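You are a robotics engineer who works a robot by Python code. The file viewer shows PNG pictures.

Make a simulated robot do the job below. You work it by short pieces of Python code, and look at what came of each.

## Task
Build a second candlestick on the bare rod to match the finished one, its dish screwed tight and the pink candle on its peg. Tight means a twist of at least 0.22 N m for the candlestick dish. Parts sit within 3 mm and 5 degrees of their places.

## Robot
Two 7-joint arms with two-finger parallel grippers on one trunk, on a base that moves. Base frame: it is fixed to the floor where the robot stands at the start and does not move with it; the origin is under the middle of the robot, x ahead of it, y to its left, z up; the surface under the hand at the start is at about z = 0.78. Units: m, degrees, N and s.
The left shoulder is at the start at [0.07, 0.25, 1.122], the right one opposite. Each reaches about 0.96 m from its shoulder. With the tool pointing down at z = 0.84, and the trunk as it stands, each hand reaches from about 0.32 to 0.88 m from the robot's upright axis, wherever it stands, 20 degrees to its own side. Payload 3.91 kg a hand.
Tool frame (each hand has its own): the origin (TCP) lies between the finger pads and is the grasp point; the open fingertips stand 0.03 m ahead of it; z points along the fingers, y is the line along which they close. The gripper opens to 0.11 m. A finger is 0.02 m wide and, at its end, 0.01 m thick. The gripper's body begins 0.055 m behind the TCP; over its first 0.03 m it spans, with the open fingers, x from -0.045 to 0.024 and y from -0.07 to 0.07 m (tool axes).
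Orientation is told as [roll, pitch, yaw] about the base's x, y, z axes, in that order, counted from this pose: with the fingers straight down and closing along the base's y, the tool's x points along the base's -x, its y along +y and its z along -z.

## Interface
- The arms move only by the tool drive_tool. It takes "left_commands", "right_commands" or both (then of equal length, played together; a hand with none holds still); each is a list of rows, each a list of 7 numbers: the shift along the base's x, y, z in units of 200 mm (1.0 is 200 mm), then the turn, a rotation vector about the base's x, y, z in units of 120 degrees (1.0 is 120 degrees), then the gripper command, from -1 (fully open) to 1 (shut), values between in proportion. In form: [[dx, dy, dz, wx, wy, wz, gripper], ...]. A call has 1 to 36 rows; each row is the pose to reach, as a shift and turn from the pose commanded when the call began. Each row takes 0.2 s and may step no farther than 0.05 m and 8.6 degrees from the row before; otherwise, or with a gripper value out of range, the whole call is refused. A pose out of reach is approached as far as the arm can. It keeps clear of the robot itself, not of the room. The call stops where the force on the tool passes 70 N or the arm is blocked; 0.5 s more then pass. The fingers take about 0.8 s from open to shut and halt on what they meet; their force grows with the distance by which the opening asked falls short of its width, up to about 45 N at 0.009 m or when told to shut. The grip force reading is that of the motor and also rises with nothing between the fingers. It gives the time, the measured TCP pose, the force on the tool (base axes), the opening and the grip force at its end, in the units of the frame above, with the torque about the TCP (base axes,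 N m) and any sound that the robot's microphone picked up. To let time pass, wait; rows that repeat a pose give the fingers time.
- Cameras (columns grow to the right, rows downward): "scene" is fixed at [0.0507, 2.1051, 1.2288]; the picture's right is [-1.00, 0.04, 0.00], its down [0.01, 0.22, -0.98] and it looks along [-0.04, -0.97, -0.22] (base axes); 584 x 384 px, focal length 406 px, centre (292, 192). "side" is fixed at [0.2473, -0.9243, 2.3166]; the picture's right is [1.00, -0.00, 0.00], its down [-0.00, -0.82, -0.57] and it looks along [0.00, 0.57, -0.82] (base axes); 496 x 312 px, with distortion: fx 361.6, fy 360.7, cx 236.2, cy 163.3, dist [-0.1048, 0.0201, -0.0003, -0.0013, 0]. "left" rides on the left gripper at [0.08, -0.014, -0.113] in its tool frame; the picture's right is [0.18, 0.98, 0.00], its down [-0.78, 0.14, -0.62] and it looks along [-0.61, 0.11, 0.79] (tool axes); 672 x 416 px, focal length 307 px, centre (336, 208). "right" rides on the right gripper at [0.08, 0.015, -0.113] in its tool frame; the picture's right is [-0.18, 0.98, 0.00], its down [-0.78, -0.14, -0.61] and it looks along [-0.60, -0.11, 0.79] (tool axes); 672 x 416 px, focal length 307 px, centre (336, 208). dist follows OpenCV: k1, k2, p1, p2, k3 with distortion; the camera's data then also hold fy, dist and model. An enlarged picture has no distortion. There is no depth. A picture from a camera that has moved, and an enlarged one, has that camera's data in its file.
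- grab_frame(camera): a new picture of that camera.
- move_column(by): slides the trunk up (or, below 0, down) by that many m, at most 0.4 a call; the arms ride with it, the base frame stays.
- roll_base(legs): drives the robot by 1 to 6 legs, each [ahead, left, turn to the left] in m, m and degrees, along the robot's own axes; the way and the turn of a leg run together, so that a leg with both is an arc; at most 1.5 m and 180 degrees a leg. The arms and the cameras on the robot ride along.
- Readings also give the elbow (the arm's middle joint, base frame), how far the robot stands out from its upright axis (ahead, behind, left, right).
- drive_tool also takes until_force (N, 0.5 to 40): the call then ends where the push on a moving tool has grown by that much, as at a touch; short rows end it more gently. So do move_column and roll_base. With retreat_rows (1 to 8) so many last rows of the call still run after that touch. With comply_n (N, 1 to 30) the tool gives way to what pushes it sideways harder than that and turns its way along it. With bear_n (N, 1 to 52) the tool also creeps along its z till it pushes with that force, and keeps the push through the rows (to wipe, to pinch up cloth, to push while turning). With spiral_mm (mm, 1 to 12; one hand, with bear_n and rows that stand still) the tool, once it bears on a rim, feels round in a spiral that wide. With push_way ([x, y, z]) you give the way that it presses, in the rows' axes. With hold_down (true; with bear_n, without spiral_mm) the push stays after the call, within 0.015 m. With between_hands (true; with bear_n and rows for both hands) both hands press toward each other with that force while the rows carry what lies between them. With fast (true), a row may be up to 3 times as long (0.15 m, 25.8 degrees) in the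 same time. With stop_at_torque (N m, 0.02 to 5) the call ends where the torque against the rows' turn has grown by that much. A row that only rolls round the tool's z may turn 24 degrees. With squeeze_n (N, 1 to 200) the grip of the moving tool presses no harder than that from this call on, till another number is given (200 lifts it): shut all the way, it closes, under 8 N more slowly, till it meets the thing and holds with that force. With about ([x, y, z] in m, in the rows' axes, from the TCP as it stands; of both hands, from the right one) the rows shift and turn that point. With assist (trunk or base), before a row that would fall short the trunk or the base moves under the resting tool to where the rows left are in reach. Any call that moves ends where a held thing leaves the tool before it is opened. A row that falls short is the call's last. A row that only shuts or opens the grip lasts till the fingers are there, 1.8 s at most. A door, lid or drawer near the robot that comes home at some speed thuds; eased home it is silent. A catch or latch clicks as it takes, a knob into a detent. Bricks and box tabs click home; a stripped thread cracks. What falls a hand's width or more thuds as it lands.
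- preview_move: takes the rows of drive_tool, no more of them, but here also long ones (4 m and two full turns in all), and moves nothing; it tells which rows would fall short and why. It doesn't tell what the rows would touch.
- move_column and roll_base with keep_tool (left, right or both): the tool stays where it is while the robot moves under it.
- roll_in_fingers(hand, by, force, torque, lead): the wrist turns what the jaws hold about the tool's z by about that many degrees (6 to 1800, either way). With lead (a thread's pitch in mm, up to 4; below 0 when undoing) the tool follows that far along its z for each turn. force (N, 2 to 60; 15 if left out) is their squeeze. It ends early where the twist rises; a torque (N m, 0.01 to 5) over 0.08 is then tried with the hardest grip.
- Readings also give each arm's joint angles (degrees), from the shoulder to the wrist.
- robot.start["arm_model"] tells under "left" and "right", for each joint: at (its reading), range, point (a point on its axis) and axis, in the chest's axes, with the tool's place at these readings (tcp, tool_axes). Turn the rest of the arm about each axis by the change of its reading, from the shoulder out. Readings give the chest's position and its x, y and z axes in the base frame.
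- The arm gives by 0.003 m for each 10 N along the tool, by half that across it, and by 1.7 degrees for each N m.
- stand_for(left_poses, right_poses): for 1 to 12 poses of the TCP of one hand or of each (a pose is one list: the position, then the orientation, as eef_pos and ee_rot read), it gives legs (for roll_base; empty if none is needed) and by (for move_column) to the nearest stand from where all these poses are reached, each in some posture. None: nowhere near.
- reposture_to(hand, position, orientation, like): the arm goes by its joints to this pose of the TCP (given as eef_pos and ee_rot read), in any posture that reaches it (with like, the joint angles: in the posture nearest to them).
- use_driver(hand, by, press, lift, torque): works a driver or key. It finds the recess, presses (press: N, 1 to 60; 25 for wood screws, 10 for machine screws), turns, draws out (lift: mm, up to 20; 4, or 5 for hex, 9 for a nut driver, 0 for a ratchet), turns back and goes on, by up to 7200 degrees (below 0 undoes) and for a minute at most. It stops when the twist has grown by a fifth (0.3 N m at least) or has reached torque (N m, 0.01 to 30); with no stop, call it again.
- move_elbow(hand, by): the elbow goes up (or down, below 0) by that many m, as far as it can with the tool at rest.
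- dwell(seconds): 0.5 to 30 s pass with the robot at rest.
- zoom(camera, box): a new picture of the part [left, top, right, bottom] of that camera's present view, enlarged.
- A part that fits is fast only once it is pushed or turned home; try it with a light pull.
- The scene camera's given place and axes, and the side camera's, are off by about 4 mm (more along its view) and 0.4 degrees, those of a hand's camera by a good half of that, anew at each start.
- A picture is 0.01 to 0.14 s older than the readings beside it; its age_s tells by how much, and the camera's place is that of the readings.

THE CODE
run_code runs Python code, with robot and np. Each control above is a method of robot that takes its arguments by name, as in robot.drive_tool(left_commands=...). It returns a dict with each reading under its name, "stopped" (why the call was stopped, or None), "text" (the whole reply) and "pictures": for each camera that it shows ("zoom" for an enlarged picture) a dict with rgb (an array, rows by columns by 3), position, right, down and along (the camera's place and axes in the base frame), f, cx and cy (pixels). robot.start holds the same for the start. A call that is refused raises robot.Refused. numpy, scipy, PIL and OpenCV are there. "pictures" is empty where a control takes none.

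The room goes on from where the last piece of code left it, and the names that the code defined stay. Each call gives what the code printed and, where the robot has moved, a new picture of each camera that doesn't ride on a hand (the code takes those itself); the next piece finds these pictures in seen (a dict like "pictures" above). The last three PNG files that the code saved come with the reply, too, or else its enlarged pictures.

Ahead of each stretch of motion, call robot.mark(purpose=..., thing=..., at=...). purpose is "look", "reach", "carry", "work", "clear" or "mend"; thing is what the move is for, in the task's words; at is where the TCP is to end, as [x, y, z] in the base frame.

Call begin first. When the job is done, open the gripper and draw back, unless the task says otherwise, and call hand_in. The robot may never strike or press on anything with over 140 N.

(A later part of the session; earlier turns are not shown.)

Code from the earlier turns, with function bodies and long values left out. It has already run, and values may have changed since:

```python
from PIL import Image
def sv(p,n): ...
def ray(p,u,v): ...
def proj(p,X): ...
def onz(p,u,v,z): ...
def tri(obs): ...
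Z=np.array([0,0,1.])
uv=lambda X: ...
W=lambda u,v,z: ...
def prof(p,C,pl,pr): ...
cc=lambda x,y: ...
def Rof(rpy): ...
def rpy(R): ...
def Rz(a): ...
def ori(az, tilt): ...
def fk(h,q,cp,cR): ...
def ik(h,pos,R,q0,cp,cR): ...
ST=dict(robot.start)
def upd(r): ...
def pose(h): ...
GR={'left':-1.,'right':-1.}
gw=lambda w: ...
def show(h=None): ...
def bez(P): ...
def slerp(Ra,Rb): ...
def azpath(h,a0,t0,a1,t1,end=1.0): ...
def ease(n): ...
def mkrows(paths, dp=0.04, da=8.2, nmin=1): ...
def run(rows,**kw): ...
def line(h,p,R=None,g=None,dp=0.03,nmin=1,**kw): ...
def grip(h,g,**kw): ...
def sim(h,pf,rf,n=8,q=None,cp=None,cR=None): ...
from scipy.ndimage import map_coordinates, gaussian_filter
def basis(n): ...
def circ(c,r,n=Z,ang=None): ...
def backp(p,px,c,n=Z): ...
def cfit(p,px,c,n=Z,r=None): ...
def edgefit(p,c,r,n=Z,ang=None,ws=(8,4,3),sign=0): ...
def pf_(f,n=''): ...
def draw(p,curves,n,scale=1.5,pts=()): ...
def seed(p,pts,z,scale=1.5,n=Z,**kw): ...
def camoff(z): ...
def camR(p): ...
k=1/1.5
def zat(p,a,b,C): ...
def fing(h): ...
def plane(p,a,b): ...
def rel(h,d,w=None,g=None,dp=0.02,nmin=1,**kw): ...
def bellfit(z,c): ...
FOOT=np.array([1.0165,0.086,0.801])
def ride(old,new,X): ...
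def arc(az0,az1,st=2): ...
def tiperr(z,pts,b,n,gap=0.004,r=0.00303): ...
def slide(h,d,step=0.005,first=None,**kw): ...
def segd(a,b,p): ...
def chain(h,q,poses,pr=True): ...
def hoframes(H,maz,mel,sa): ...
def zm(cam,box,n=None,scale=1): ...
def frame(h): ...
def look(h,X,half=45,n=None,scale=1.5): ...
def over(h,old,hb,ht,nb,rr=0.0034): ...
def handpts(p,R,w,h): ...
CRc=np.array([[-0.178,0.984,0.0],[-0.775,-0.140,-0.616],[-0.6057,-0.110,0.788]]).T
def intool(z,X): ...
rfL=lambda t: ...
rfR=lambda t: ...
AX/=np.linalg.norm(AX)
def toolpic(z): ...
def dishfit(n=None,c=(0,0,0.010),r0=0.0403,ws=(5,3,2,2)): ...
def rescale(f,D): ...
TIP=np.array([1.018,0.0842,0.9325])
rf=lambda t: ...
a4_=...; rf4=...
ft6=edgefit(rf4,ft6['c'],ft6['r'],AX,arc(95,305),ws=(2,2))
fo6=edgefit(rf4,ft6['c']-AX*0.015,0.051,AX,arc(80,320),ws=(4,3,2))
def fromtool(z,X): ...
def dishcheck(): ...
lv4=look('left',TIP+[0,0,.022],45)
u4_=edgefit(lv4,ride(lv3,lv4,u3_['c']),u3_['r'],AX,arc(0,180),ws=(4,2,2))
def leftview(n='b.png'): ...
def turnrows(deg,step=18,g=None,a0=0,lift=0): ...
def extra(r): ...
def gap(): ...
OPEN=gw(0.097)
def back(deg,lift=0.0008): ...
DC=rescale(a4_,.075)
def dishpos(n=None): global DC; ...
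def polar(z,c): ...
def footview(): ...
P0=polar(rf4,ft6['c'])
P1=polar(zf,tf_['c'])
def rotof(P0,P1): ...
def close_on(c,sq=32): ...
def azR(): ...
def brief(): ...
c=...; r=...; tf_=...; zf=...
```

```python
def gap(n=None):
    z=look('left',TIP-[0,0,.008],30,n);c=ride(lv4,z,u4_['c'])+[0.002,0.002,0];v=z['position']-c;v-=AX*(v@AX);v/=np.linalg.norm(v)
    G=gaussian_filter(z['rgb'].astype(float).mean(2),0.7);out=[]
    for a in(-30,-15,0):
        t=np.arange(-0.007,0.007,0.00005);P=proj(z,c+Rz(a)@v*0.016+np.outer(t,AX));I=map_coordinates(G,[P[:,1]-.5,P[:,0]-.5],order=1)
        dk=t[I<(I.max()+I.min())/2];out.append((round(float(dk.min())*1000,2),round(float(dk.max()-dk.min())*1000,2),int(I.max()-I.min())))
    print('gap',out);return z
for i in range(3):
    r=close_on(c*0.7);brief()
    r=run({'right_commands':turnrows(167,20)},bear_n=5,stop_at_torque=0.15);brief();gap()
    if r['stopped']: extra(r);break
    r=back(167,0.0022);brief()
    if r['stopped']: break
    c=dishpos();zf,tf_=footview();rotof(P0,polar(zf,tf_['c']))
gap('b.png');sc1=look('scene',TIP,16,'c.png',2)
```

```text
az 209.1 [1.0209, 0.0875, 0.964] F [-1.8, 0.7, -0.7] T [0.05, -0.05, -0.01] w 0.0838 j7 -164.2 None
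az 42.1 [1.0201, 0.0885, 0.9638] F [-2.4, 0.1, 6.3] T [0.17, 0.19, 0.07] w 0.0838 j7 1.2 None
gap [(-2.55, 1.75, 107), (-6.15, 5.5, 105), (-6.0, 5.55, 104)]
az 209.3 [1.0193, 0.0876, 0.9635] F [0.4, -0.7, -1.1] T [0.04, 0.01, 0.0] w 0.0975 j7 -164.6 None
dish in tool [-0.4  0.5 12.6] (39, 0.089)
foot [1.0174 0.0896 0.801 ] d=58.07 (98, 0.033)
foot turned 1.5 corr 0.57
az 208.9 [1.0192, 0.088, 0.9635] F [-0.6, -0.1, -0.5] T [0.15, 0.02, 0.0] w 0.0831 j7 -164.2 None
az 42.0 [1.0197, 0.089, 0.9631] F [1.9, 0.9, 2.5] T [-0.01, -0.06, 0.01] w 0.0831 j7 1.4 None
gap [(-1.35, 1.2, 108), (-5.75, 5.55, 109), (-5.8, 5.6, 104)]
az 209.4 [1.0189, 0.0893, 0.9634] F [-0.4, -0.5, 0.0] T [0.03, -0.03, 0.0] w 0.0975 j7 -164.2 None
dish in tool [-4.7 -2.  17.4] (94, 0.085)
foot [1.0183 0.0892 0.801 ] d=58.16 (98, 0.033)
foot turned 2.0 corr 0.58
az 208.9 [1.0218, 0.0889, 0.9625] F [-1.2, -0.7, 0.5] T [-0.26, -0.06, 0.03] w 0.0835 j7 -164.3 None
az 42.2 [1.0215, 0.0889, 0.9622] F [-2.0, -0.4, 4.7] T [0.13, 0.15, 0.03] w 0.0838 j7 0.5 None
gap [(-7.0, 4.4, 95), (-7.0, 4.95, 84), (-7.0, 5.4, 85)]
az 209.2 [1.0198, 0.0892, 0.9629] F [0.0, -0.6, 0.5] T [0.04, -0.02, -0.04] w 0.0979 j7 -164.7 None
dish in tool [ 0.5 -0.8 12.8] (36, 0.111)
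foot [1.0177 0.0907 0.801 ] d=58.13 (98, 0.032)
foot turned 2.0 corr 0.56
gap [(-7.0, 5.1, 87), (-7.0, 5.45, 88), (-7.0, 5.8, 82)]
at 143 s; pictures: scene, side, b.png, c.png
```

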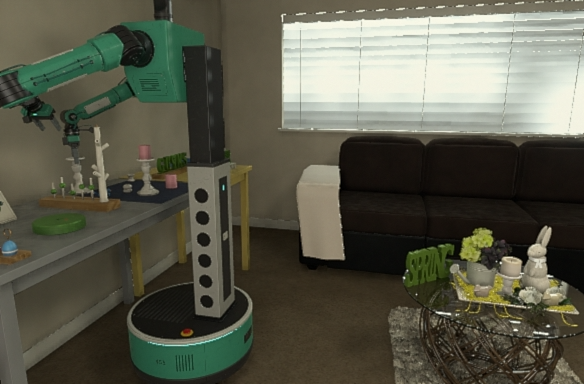

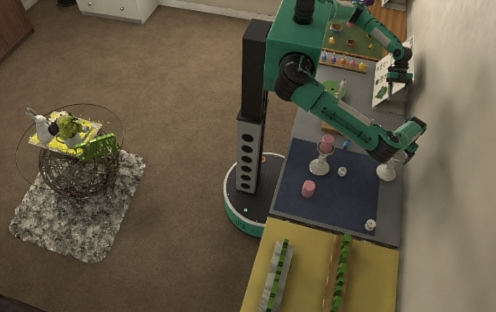

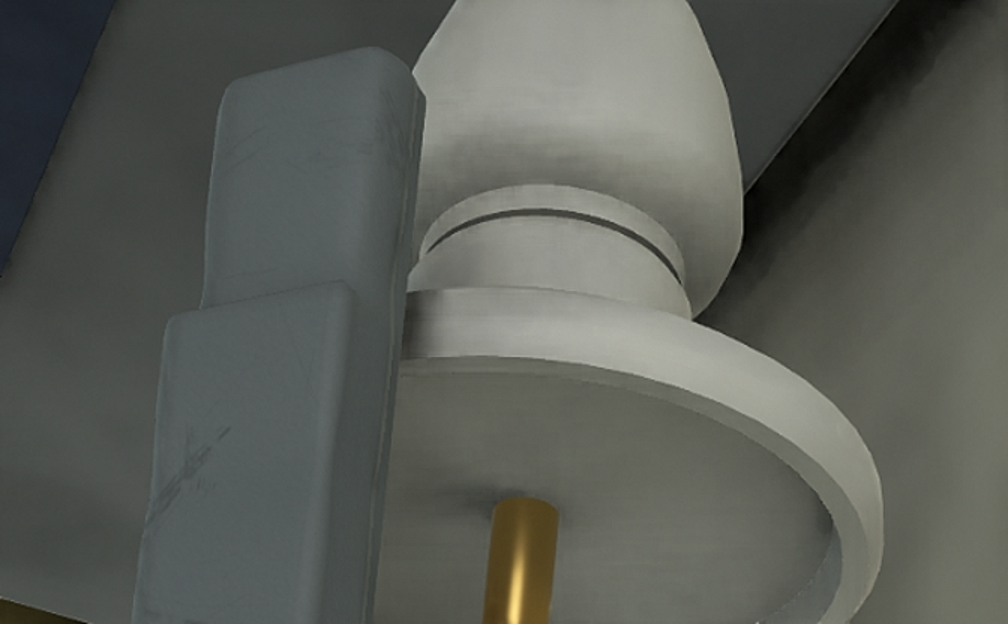

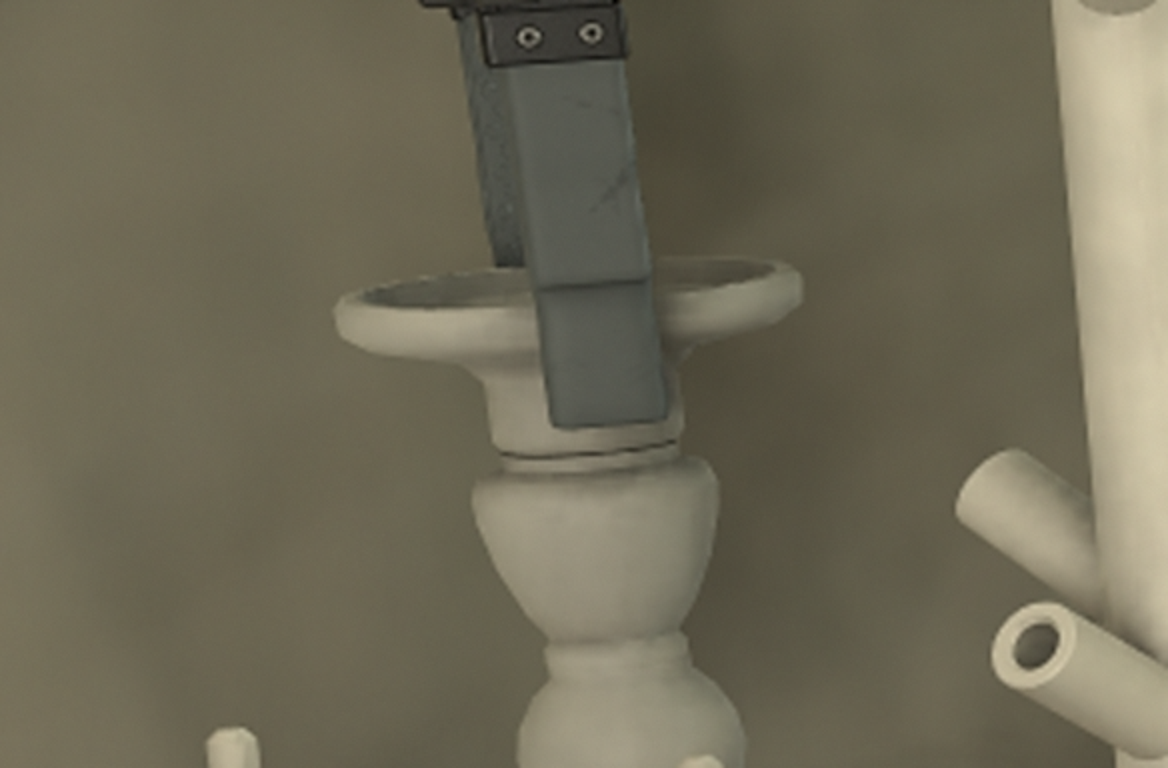

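```python
def dishpos(n=None):
    z,t=dishfit();G=gaussian_filter(z['rgb'].astype(float).mean(2),0.8);best=None
    def ring(c,r):
        P=proj(t,circ(c,r));return map_coordinates(G,[P[:,1]-.5,P[:,0]-.5],order=1)
    for zz in np.arange(0.005,0.0141,0.0005):
        for x in np.arange(-.004,.0041,.0004):
            for y in np.arange(-.004,.0041,.0004):
                c=np.array([x,y,zz]);s=np.minimum(np.abs(ring(c,0.0379)-ring(c,0.0371)),10).mean()+np.minimum(np.abs(ring(c,0.0409)-ring(c,0.0401)),10).mean()
                if best is None or s>best[0]: best=(s,c)
    f=edgefit(t,best[1],0.0375,ws=(1.6,1.6));c=rescale(f,.075);print('dish in tool',(best[1]*1000).round(1),(c*1000).round(1),f['q'])
    if n: draw(t,[circ(c,.0375),circ(c,.0405)],n)
    return c if f['q'][0]>75 else best[1]
def gap(n=None):
    z=look('left',TIP-[0,0,.008],30,n);c=ride(lv4,z,u4_['c'])+[0.004,0.002,0];v=z['position']-c;v-=AX*(v@AX);v/=np.linalg.norm(v)
    G=gaussian_filter(z['rgb'].astype(float).mean(2),0.5);out=[]
    for a in(-30,-15,0):
        t=np.arange(-0.004,0.004,0.00002);P=proj(z,c+Rz(a)@v*0.016+np.outer(t,AX));I=map_coordinates(G,[P[:,1]-.5,P[:,0]-.5],order=1)
        j=I.argmin();th=(np.median(I)+I[j])/2;a0=j;a1=j
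        while a0>0 and I[a0]<th:a0-=1
        while a1<len(t)-1 and I[a1]<th:a1+=1
        out.append((round(float(t[a0])*1000,2),round(float(t[a1]-t[a0])*1000,2),int(np.median(I)-I[j])))
    print('gap',out);return z
c=dishpos('a.png');gap();extra(r)
```

```text
dish in tool [-1.2 -1.2  8. ] [-1.1 -1.   8. ] (97, 0.07)
gap [(-2.26, 1.02, 91), (-2.26, 0.98, 90), (-2.3, 1.0, 79)]
["right joints allow a turn about the tool's z of: [360.0, 0.0]"]
at 143 s; pictures: a.png
```

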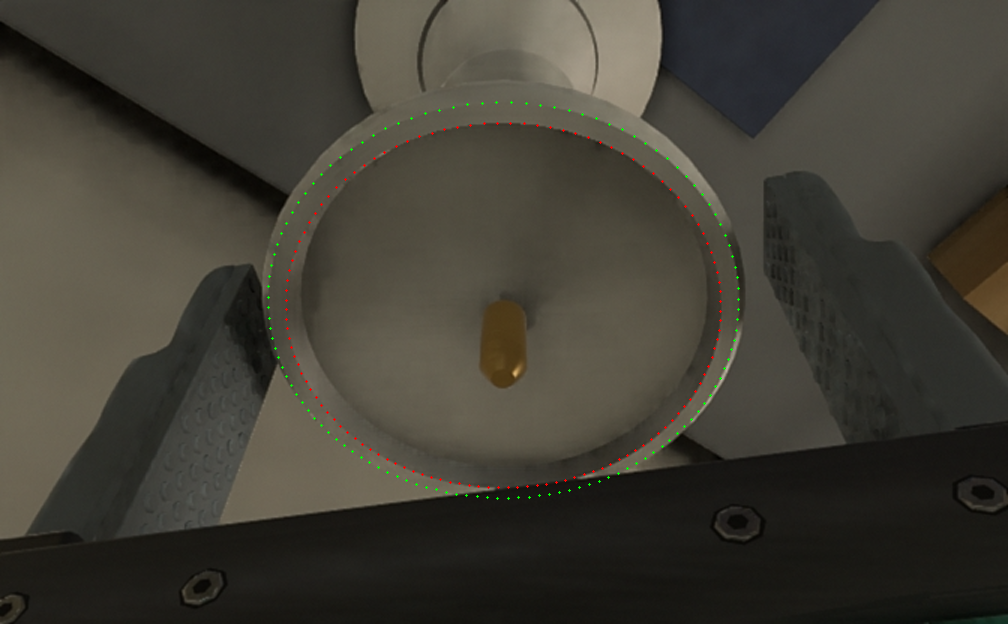

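```python
r=close_on(c);brief()
r=run({'right_commands':turnrows(167,15)},bear_n=5,stop_at_torque=0.15);brief();extra(r);gap('b.png')
if not r['stopped']:
    r=back(167,0.002);brief()
    c=dishpos('a.png');zf,tf_=footview();rotof(P0,polar(zf,tf_['c']))
sc1=look('scene',TIP,16,'c.png',2)
```

```text
az 208.9 [1.0209, 0.0898, 0.9648] F [-1.9, 0.5, -0.1] T [0.01, 0.05, 0.01] w 0.0832 j7 -164.5 None
az 42.0 [1.0228, 0.0903, 0.963] F [-3.1, -0.2, 3.0] T [0.07, 0.01, 0.02] w 0.0832 j7 0.2 None
["right joints allow a turn about the tool's z of: [180.0, -170.0]"]
gap [(-4.0, 0.44, 87), (-3.7, 0.52, 80), (-3.44, 0.56, 66)]
az 209.2 [1.0223, 0.0889, 0.9625] F [0.0, -0.6, -1.2] T [-0.04, -0.01, -0.02] w 0.0973 j7 -165.1 None
dish in tool [-2.   1.6  8.5] [-1.7  1.6  8.1] (90, 0.068)
foot [1.0201 0.0951 0.801 ] d=58.18 (98, 0.029)
foot turned 3.5 corr 0.48
at 150 s; pictures: scene, side, b.png, a.png, c.png
```

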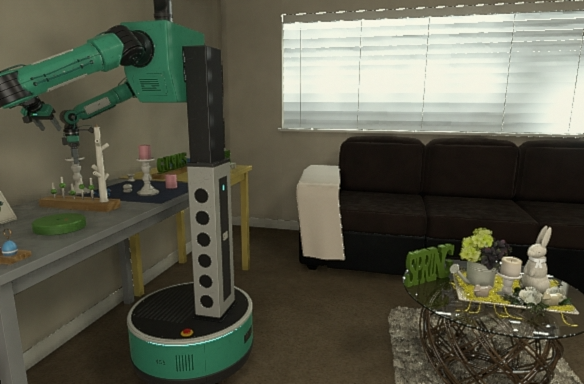

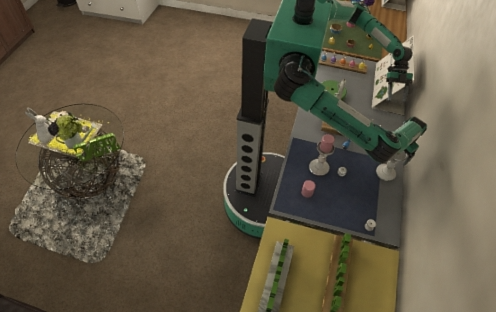

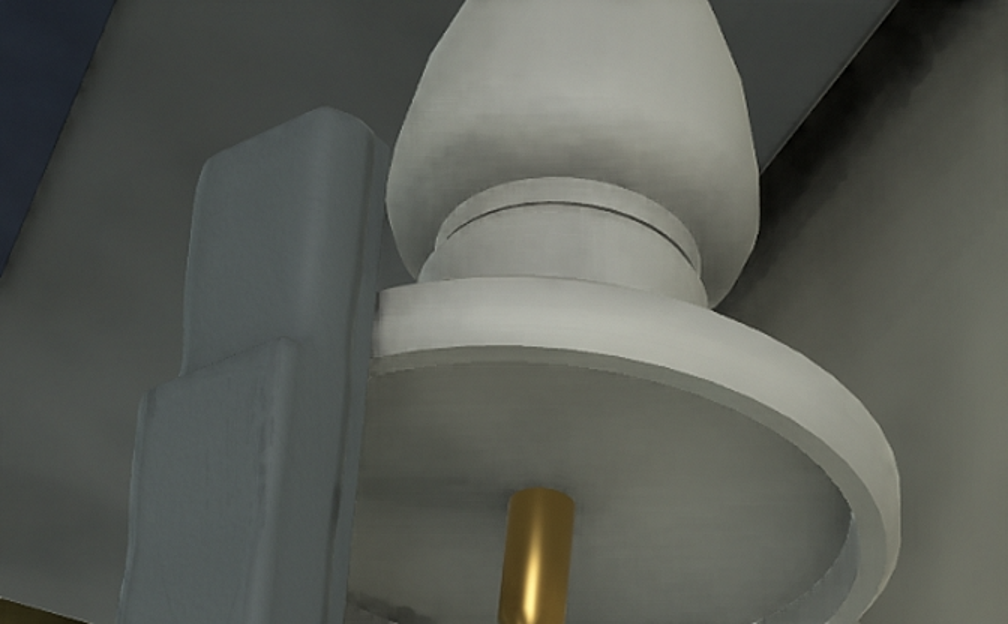

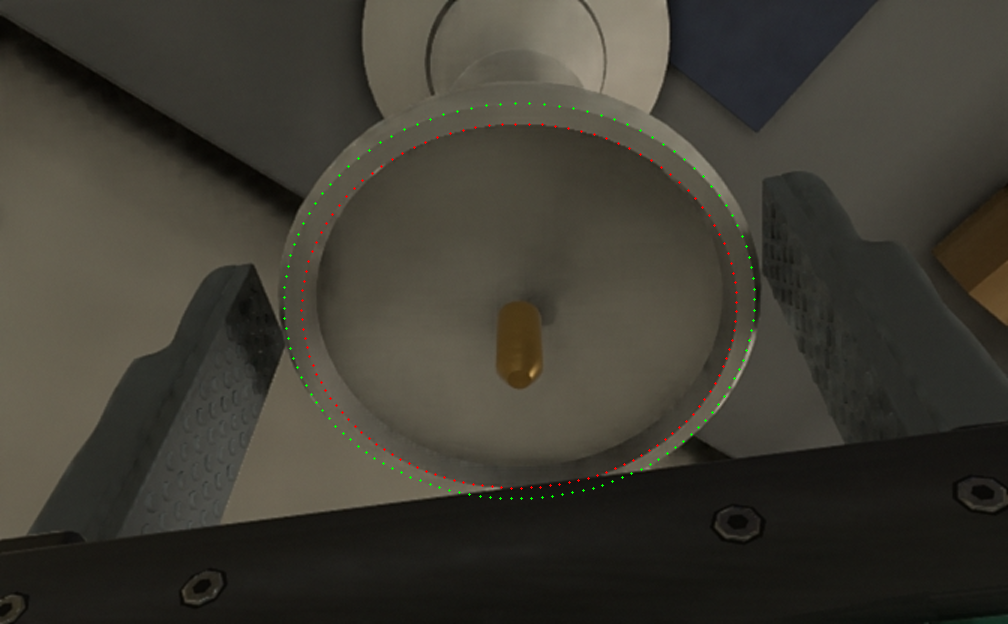

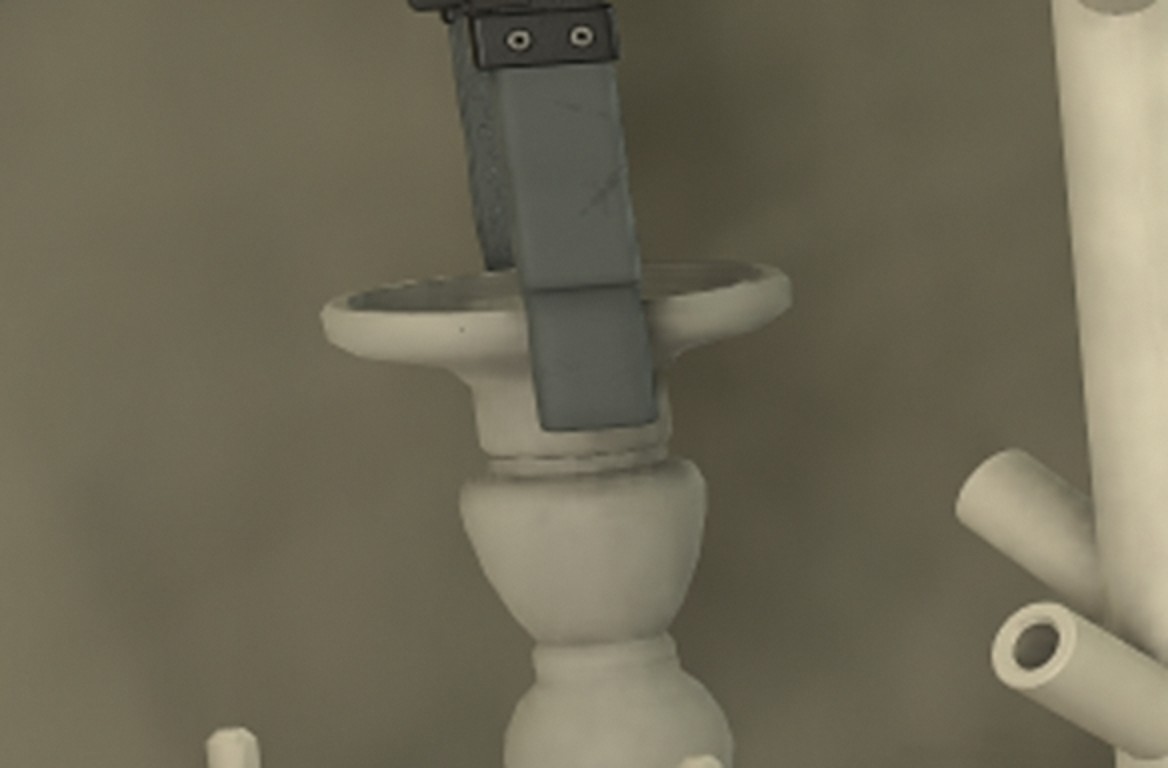

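```python
r=close_on(c*0.8);brief()
r=run({'right_commands':turnrows(165,7.5)},bear_n=12,stop_at_torque=0.16);brief();extra(r);gap('b.png')
sc1=look('scene',TIP,16,'c.png',2);sv(frame('right'),'a.png')
```

```text
az 208.8 [1.0228, 0.09, 0.964] F [-1.2, 0.6, 0.0] T [0.02, -0.03, 0.04] w 0.0834 j7 -164.8 None
az 79.5 [1.0224, 0.0907, 0.9622] F [-2.2, -0.3, -0.3] T [-0.03, -0.04, 0.05] w 0.0834 j7 -36.5 stopped in row 19 (right hand): the torque grew by the amount asked; the commanded pose is now the measured one
["right joints allow a turn about the tool's z of: [230.0, -130.0]", 'stopped in row 19 (right hand): the torque grew by the amount asked; the commanded pose is now the measured one']
gap [(-4.0, 0.22, 49), (-3.88, 0.46, 50), (-3.52, 0.34, 70)]
at 156 s; pictures: scene, side, b.png, c.png, a.png
```

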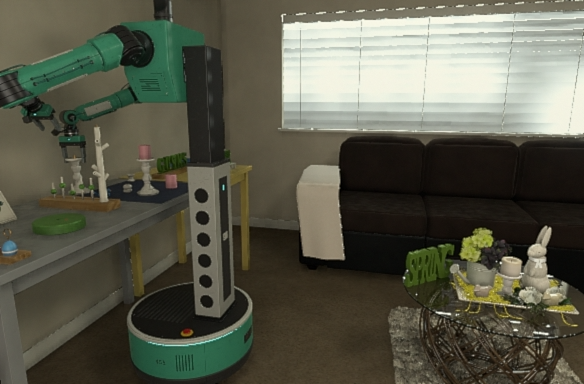

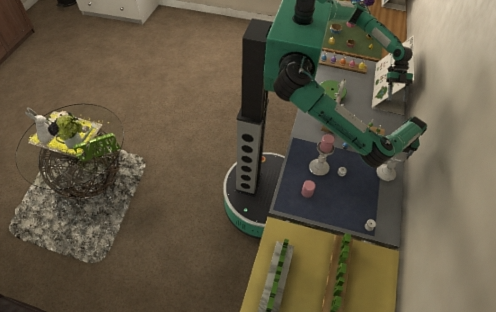

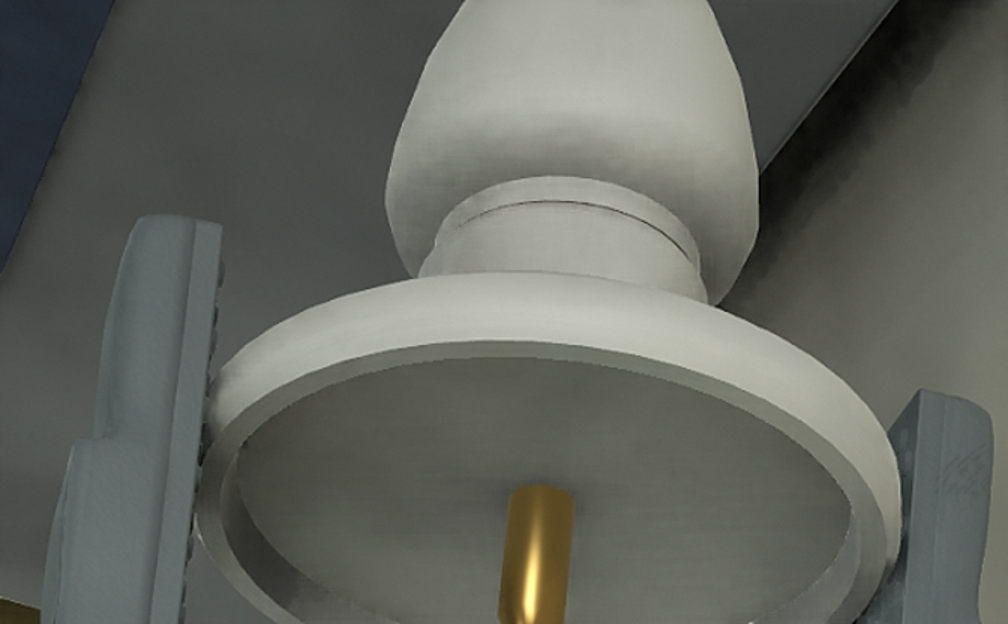

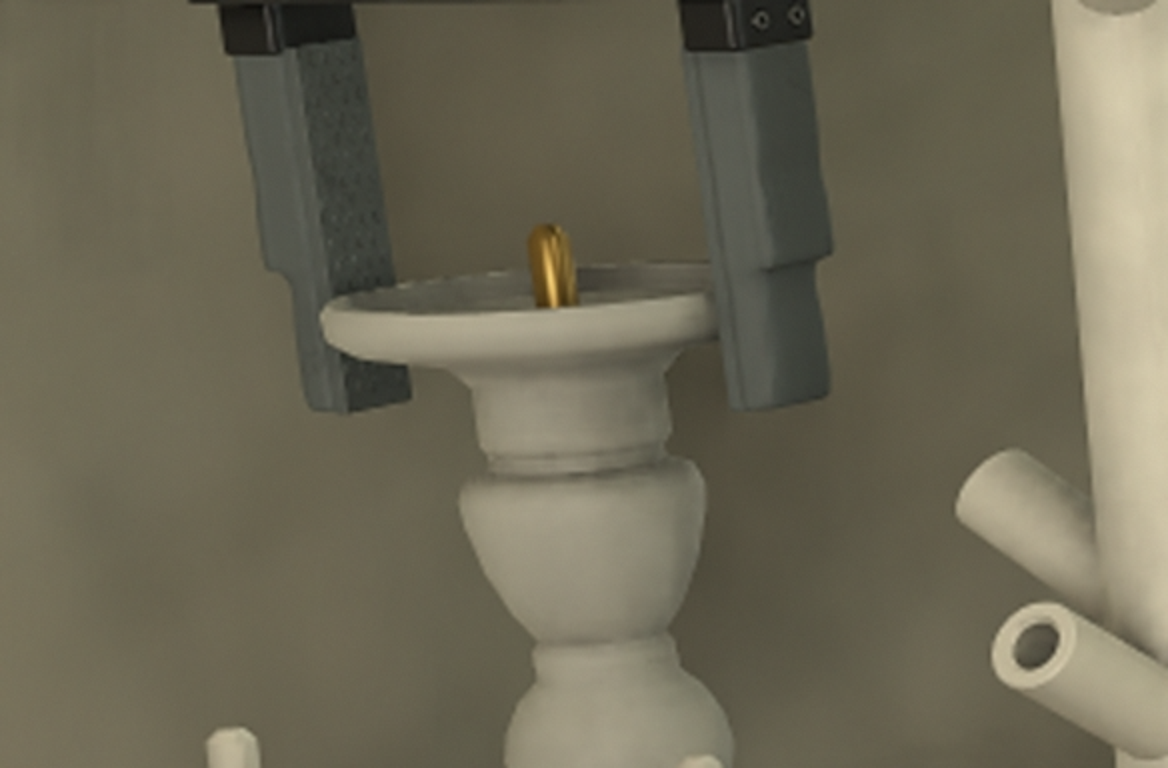

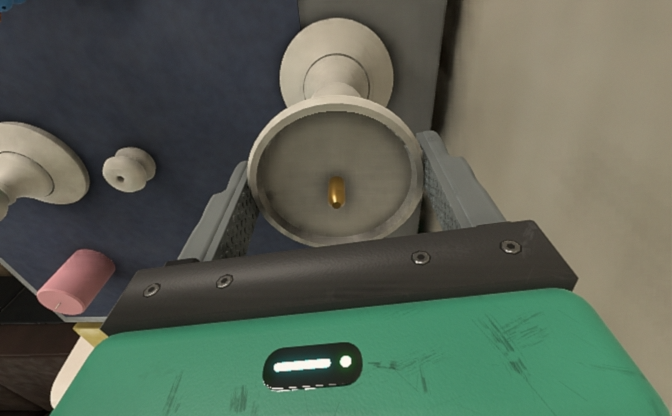

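```python
FC=tf_['c'].copy()
def footview2(n=None):
    a=azR()-10
    z=look('right',FC-Z*0.015,66,n)
    o=edgefit(z,FC-AX*0.015,0.051,AX,arc(a-110,a+110),ws=(14,6,2));t=edgefit(z,o['c']+AX*0.015,0.029,AX,arc(a-95,a+95),ws=(3,2));pf_(t,'foot');return z,t
zA,tA=footview2('a.png');PA=polar(zA,tA['c']);azA=azR()
def creep(degs): return [[0,0,0,*map(float,-AX*a/120),1] for a in degs]
r=run({'right_commands':creep([0,0.3,1,2,3,4,5])},bear_n=15,hold_down=True,stop_at_torque=0.29);brief();extra(r)
def rot2(PA,PB,a):
    idx=(np.arange(a-75,a+75,0.5)*2).astype(int)%720
    cs=[np.corrcoef(PA[3:36,idx].ravel(),np.roll(PB,-j,1)[3:36,idx].ravel())[0,1] for j in range(-60,61)];j=int(np.argmax(cs));print('foot turned',(j-60)/2,'corr',round(cs[j],2))
zB,tB=footview2('b.png');rot2(PA,polar(zB,tB['c']),65)
```

```text
foot [1.0181 0.0896 0.801 ] d=58.02 (95, 0.027)
az 75.2 [1.0235, 0.0912, 0.9613] F [-2.9, -0.1, 13.4] T [0.0, 0.05, 0.2] w 0.0834 j7 -32.7 None
["right joints allow a turn about the tool's z of: [210.0, -140.0]"]
foot [1.0199 0.0904 0.8009] d=57.90 (95, 0.03)
foot turned 0.0 corr 0.97
at 158 s; pictures: scene, side, a.png, b.png
```

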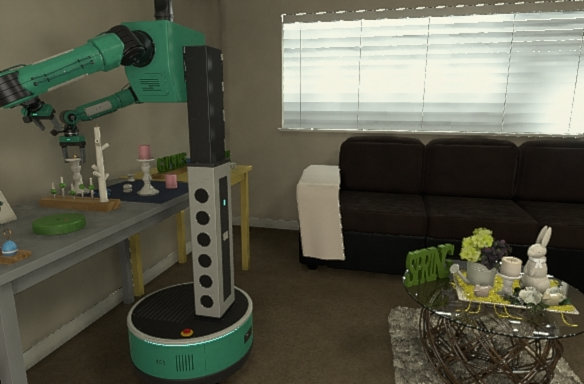

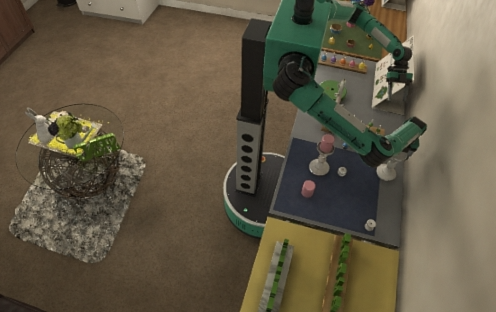

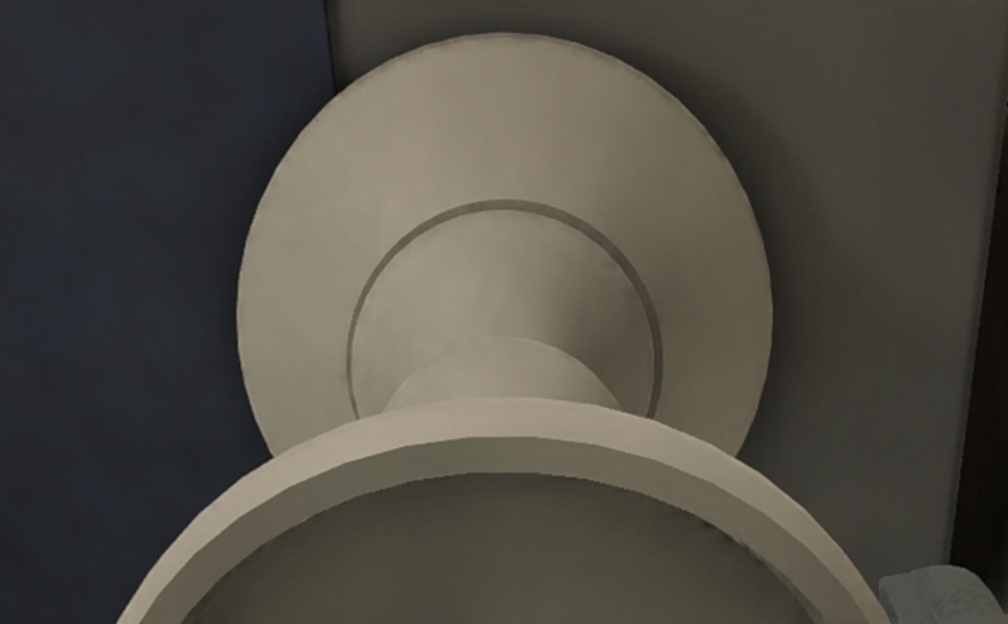

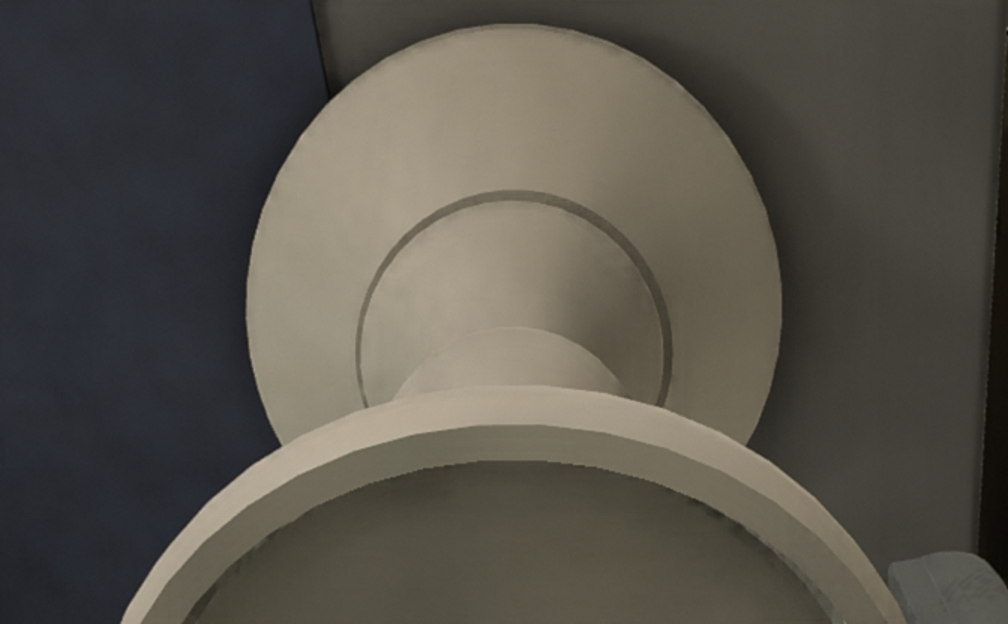

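```python
r=run({'right_commands':creep([0.5,1.5,3,4.5,6,7.2,8])},bear_n=16,hold_down=True,stop_at_torque=0.17);brief();extra(r)
zB,tB=footview2('b.png');rot2(PA,polar(zB,tB['c']),62)
for i in range(3):
    q_=robot.grab_frame(camera='side');print([kk for kk in q_ if 'torque' in kk],end='')
```

```text
az 67.2 [1.0247, 0.0926, 0.962] F [-2.2, 1.0, 16.3] T [-0.01, 0.07, 0.34] w 0.0834 j7 -24.9 None
["right joints allow a turn about the tool's z of: [220.0, -150.0]"]
foot [1.0189 0.0915 0.801 ] d=58.07 (95, 0.031)
foot turned 0.5 corr 0.95
[][][]
at 160 s; pictures: scene, side, b.png
```

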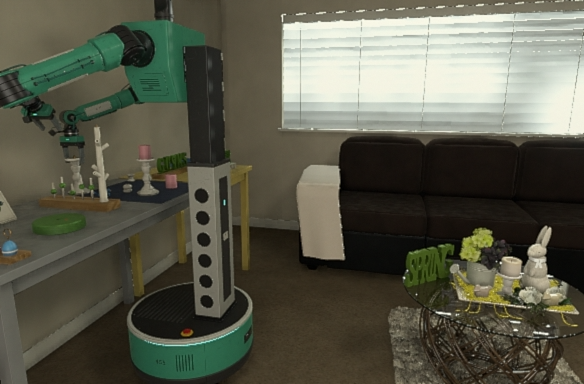

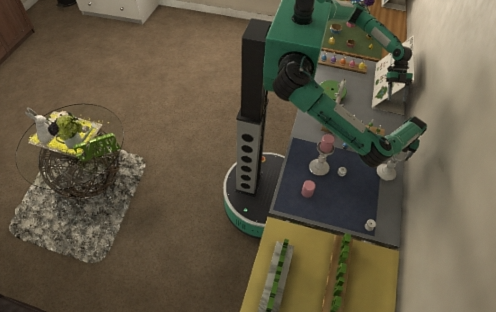

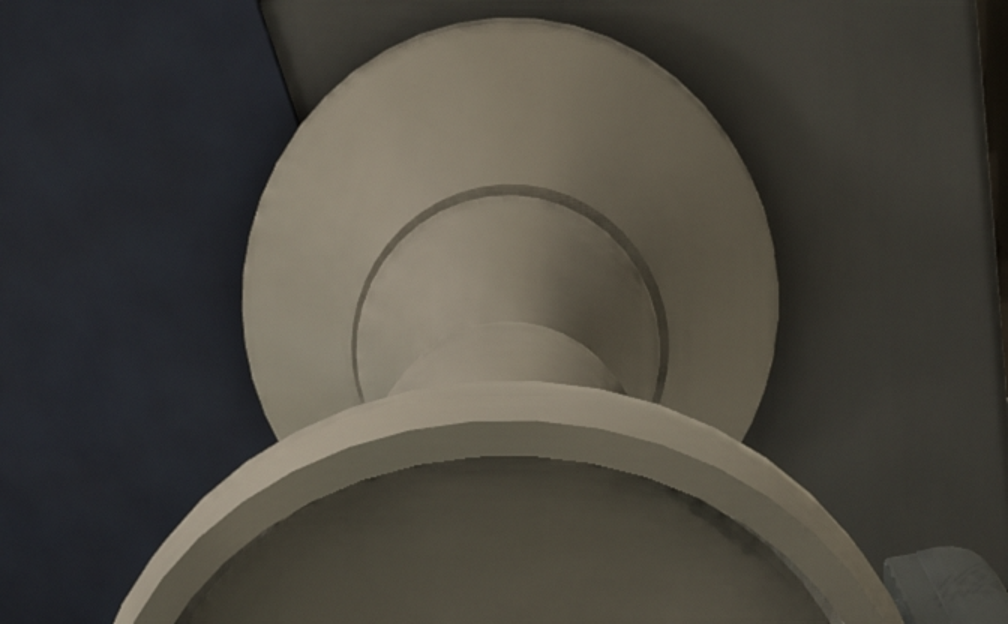

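```python
robot.mark(purpose='clear',thing='candlestick dish',at=list(map(float,pose('right')[0]+AX*0.06)))
r=grip('right',gw(0.1));brief();extra(r)
c=dishpos();f=frame('right');DISHC=fromtool(f,c);print('dish centre',DISHC)
zB,tB=footview2();FC=tB['c'].copy();print(np.degrees((DISHC-FC)/np.linalg.norm(DISHC-FC)))
CAND=np.array([0.593,-0.027,0.847]);FIN=np.array([0.672,0.125,1.025])
p0,Ra=pose('right');pre=CAND+Z*0.055
pf=bez([p0,p0+AX*0.08,p0+AX*0.14,W(0.78,0.12,1.06),pre+Z*0.12,pre]);rf=lambda t:slerp(Ra,ori(170,0))(np.clip((t-0.15)/0.75,0,1))
for t in np.linspace(0,1,11):
    pts=handpts(pf(t),rf(t),0.1,'right')
    print(uv(pf(t)).round(3),round(np.hypot(np.maximum(0,np.linalg.norm(pts[:,:2]-DISHC[:2],axis=1)-.042),np.maximum(0,pts[:,2]-0.957)).min(),3),round(np.hypot(np.maximum(0,np.linalg.norm(pts[:,:2]-FIN[:2],axis=1)-.043),np.maximum(0,pts[:,2]-1.03)).min(),3))
q=sim('right',pf,rf,4)
rows=mkrows({'right':(pf,rf,None)},dp=0.04);n=len(rows['right_commands'])
for i,row in enumerate(rows['right_commands']): row[6]=gw(0.1-0.02*np.clip((i/n-0.45)/0.3,0,1))
pv=robot.preview_move(**rows)['text'];print(pv,n)
```

```text
az 66.6 [1.0237, 0.0897, 0.9532] F [0.8, 0.5, 0.6] T [0.0, 0.01, 0.02] w 0.1002 j7 -24.4 None
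["right joints allow a turn about the tool's z of: [220.0, -150.0]"]
dish in tool [-2.8 -1.2  9. ] [-2.6 -1.1  8.5] (70, 0.081)
dish centre [1.021  0.0888 0.9438]
foot [1.0192 0.0914 0.801 ] d=58.08 (95, 0.03)
[ 0.7521 -1.0199 57.2818]
[0.954 0.382 0.953] 0.006 0.232
[0.953 0.38  0.991] 0.009 0.232
[0.944 0.367 1.021] 0.032 0.231
[0.921 0.34  1.041] 0.053 0.209
[0.883 0.301 1.052] 0.064 0.175
[0.83  0.256 1.052] 0.095 0.15
[0.767 0.212 1.042] 0.155 0.125
[0.701 0.176 1.023] 0.227 0.087
[0.64  0.154 0.994] 0.279 0.05
[0.594 0.146 0.954] 0.321 0.053
[0.575 0.146 0.902] 0.334 0.051
0.25 [  73.   24.  -95.   85. -104.   78.  -34.] 0.0 el [0.76 0.04 1.31] wr [0.94 0.36 1.22]
0.5 [  75.   44. -100.  111. -107.   76.  -61.] 0.0 el [ 0.7  -0.07  1.34] wr [0.83 0.26 1.24]
0.75 [  70.   64. -113.  133. -126.   68.  -88.] 0.0 el [ 0.58 -0.16  1.35] wr [0.67 0.16 1.2 ]
1.0 [  56.   62. -124.  128. -151.   58.  -96.] 0.0 el [ 0.57 -0.16  1.3 ] wr [0.58 0.15 1.09]
every row is in reach 22
at 161 s; pictures: scene, side, 404_zoom.png, 407_zoom.png
```

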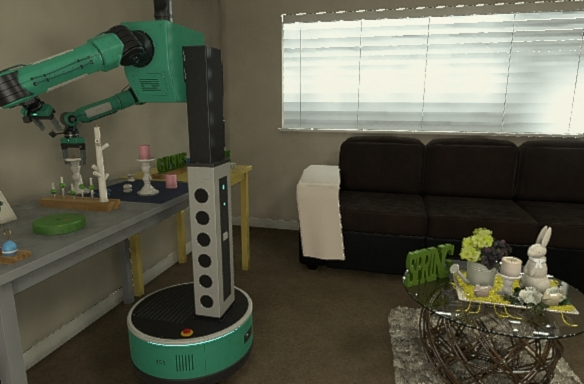

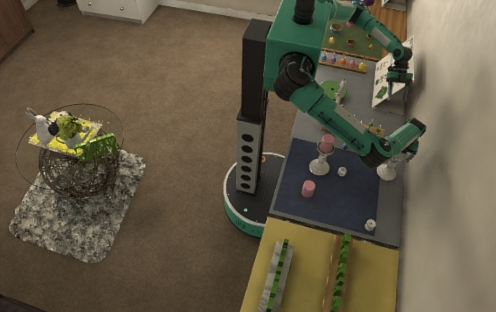

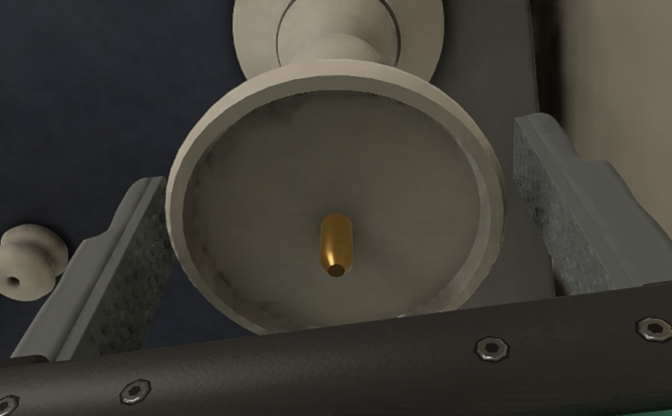

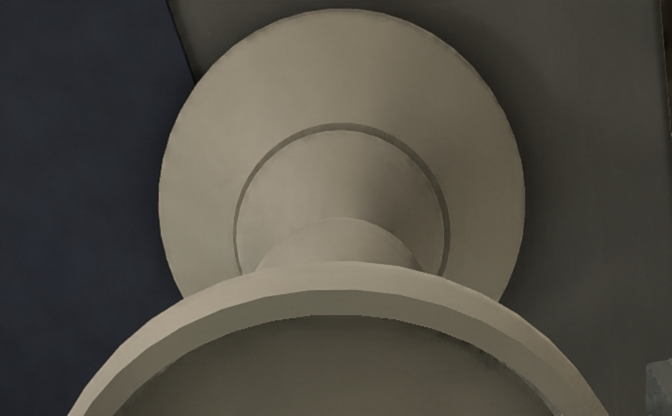

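```python
robot.mark(purpose='reach',thing='pink candle',at=list(map(float,CAND-Z*0.005)))
r=run(rows);show('right')
rc1=look('right',CAND-Z*0.02,80,'a.png');sv(rc1['full'],'c.png');camoff(rc1)
lv7=look('left',np.array([1.023,0.09,0.95]),50,'b.png')
```

```text
right [ 0.5932 -0.0259  0.9031] uv [0.5754 0.1467 0.9031] [0.3, -0.3, -10.1] F [0.0, 0.0, -0.4] T [-0.02, 0.04, 0.04] w 0.0812 0.1 
  q [55.1, 62.9, -122.9, 128.5, -151.5, 58.4, -96.5] elbow uv [ 0.5613 -0.1586  1.302 ]
stopped None t 166.3 chest [0.448, 0.3206, 1.4236]
cam in tool [ 0.0817  0.0143 -0.1138] [-0.18    0.9837  0.0014] [-0.6034 -0.1117  0.7895]
at 166 s; pictures: scene, side, a.png, c.png, b.png
```

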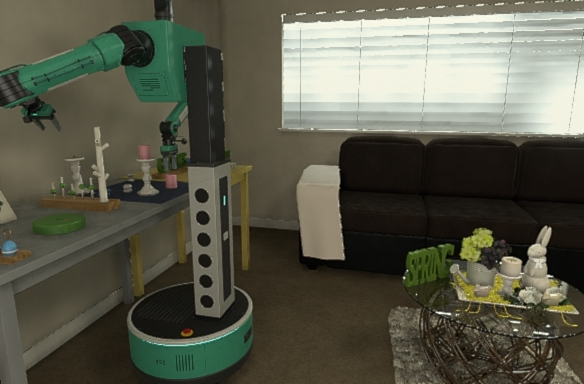

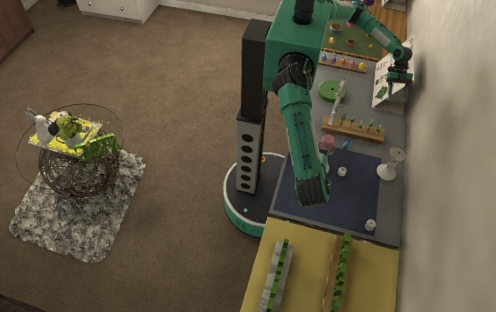

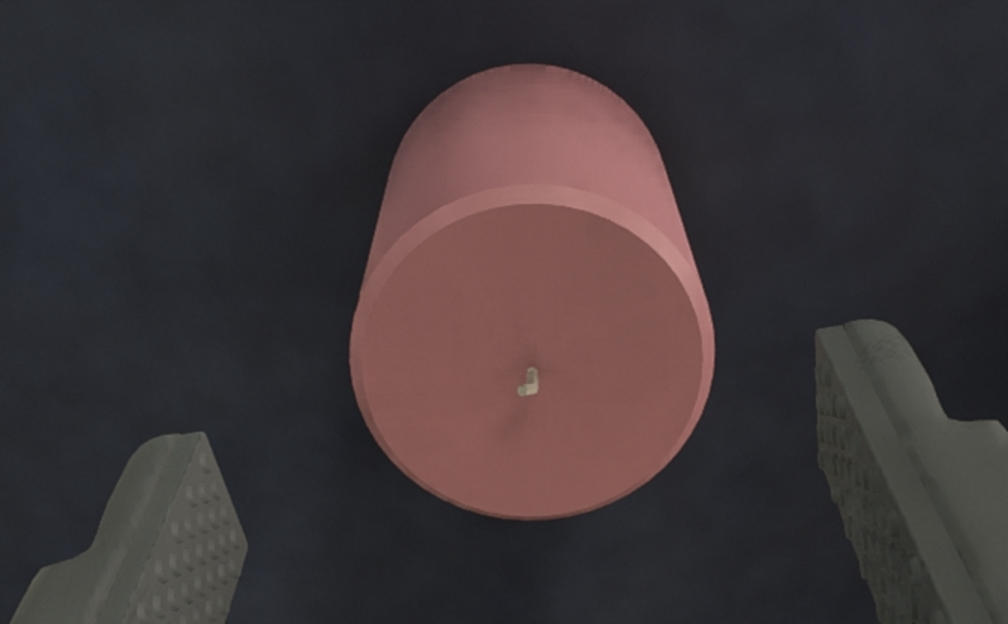

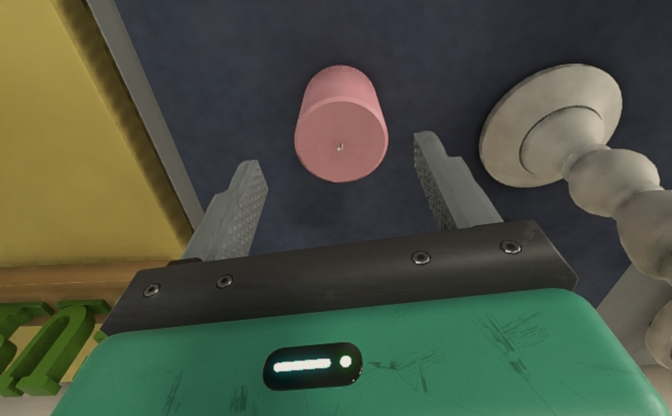

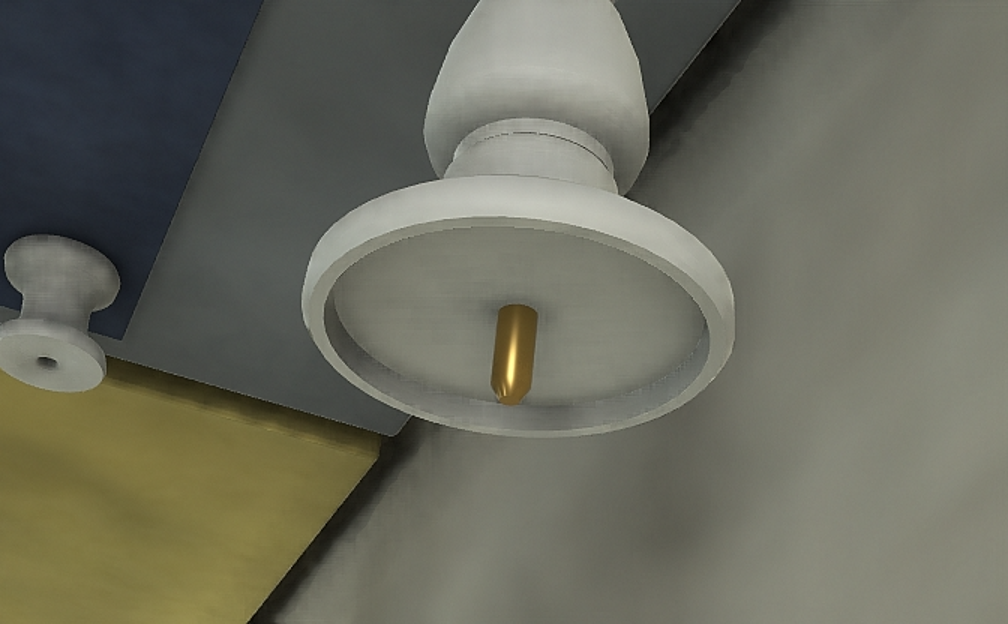

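```python
ct=seed(rc1,[(361,355),(703,355),(531,204),(531,515)],0.847,ws=(3,2,2));pf_(ct,'top face')
cs_=seed(rc1,[(349,352),(715,352),(531,184)],0.845,ws=(2,2),ang=arc(70,250));pf_(cs_,'shoulder')
cb=seed(rc1,[(400,145),(530,64),(657,145)],0.7805,ws=(3,2),ang=arc(95,225));pf_(cb,'bottom')
print(intool(rc1,ct['c']),intool(rc1,cb['c']),np.degrees(CRc@camR(rc1).T@Z))
dl7=seed(lv7,[(323,315),(710,340),(505,226),(540,428)],0.954,ws=(3,2));dl7=edgefit(lv7,dl7['c'],dl7['r'],AX,ws=(3,2,2));pf_(dl7);print(rescale(dl7,.075))
print('peg',zat(lv7,510*k,400*k,dl7['c']),zat(lv7,517*k,315*k,dl7['c']))
draw(lv7,[circ(dl7['c'],dl7['r'],AX)],'b.png')
```

```text
top face [ 0.5951 -0.0238  0.847 ] d=52.60 (87, 0.039)
shoulder [ 0.5951 -0.0239  0.845 ] d=56.83 (83, 0.038)
bottom [ 0.5941 -0.0232  0.7805] d=56.07 (65, 0.029)
[-0.0034  0.0022  0.0569] [-0.0022  0.0023  0.1234] [ -0.1323   0.276  -57.3008]
 [1.025  0.0877 0.954 ] d=76.44 (116, 0.081)
[1.0248 0.0943 0.9577]
peg [1.0255 0.0877 0.9669] [1.0247 0.0877 0.949 ]
at 166 s; pictures: b.png
```

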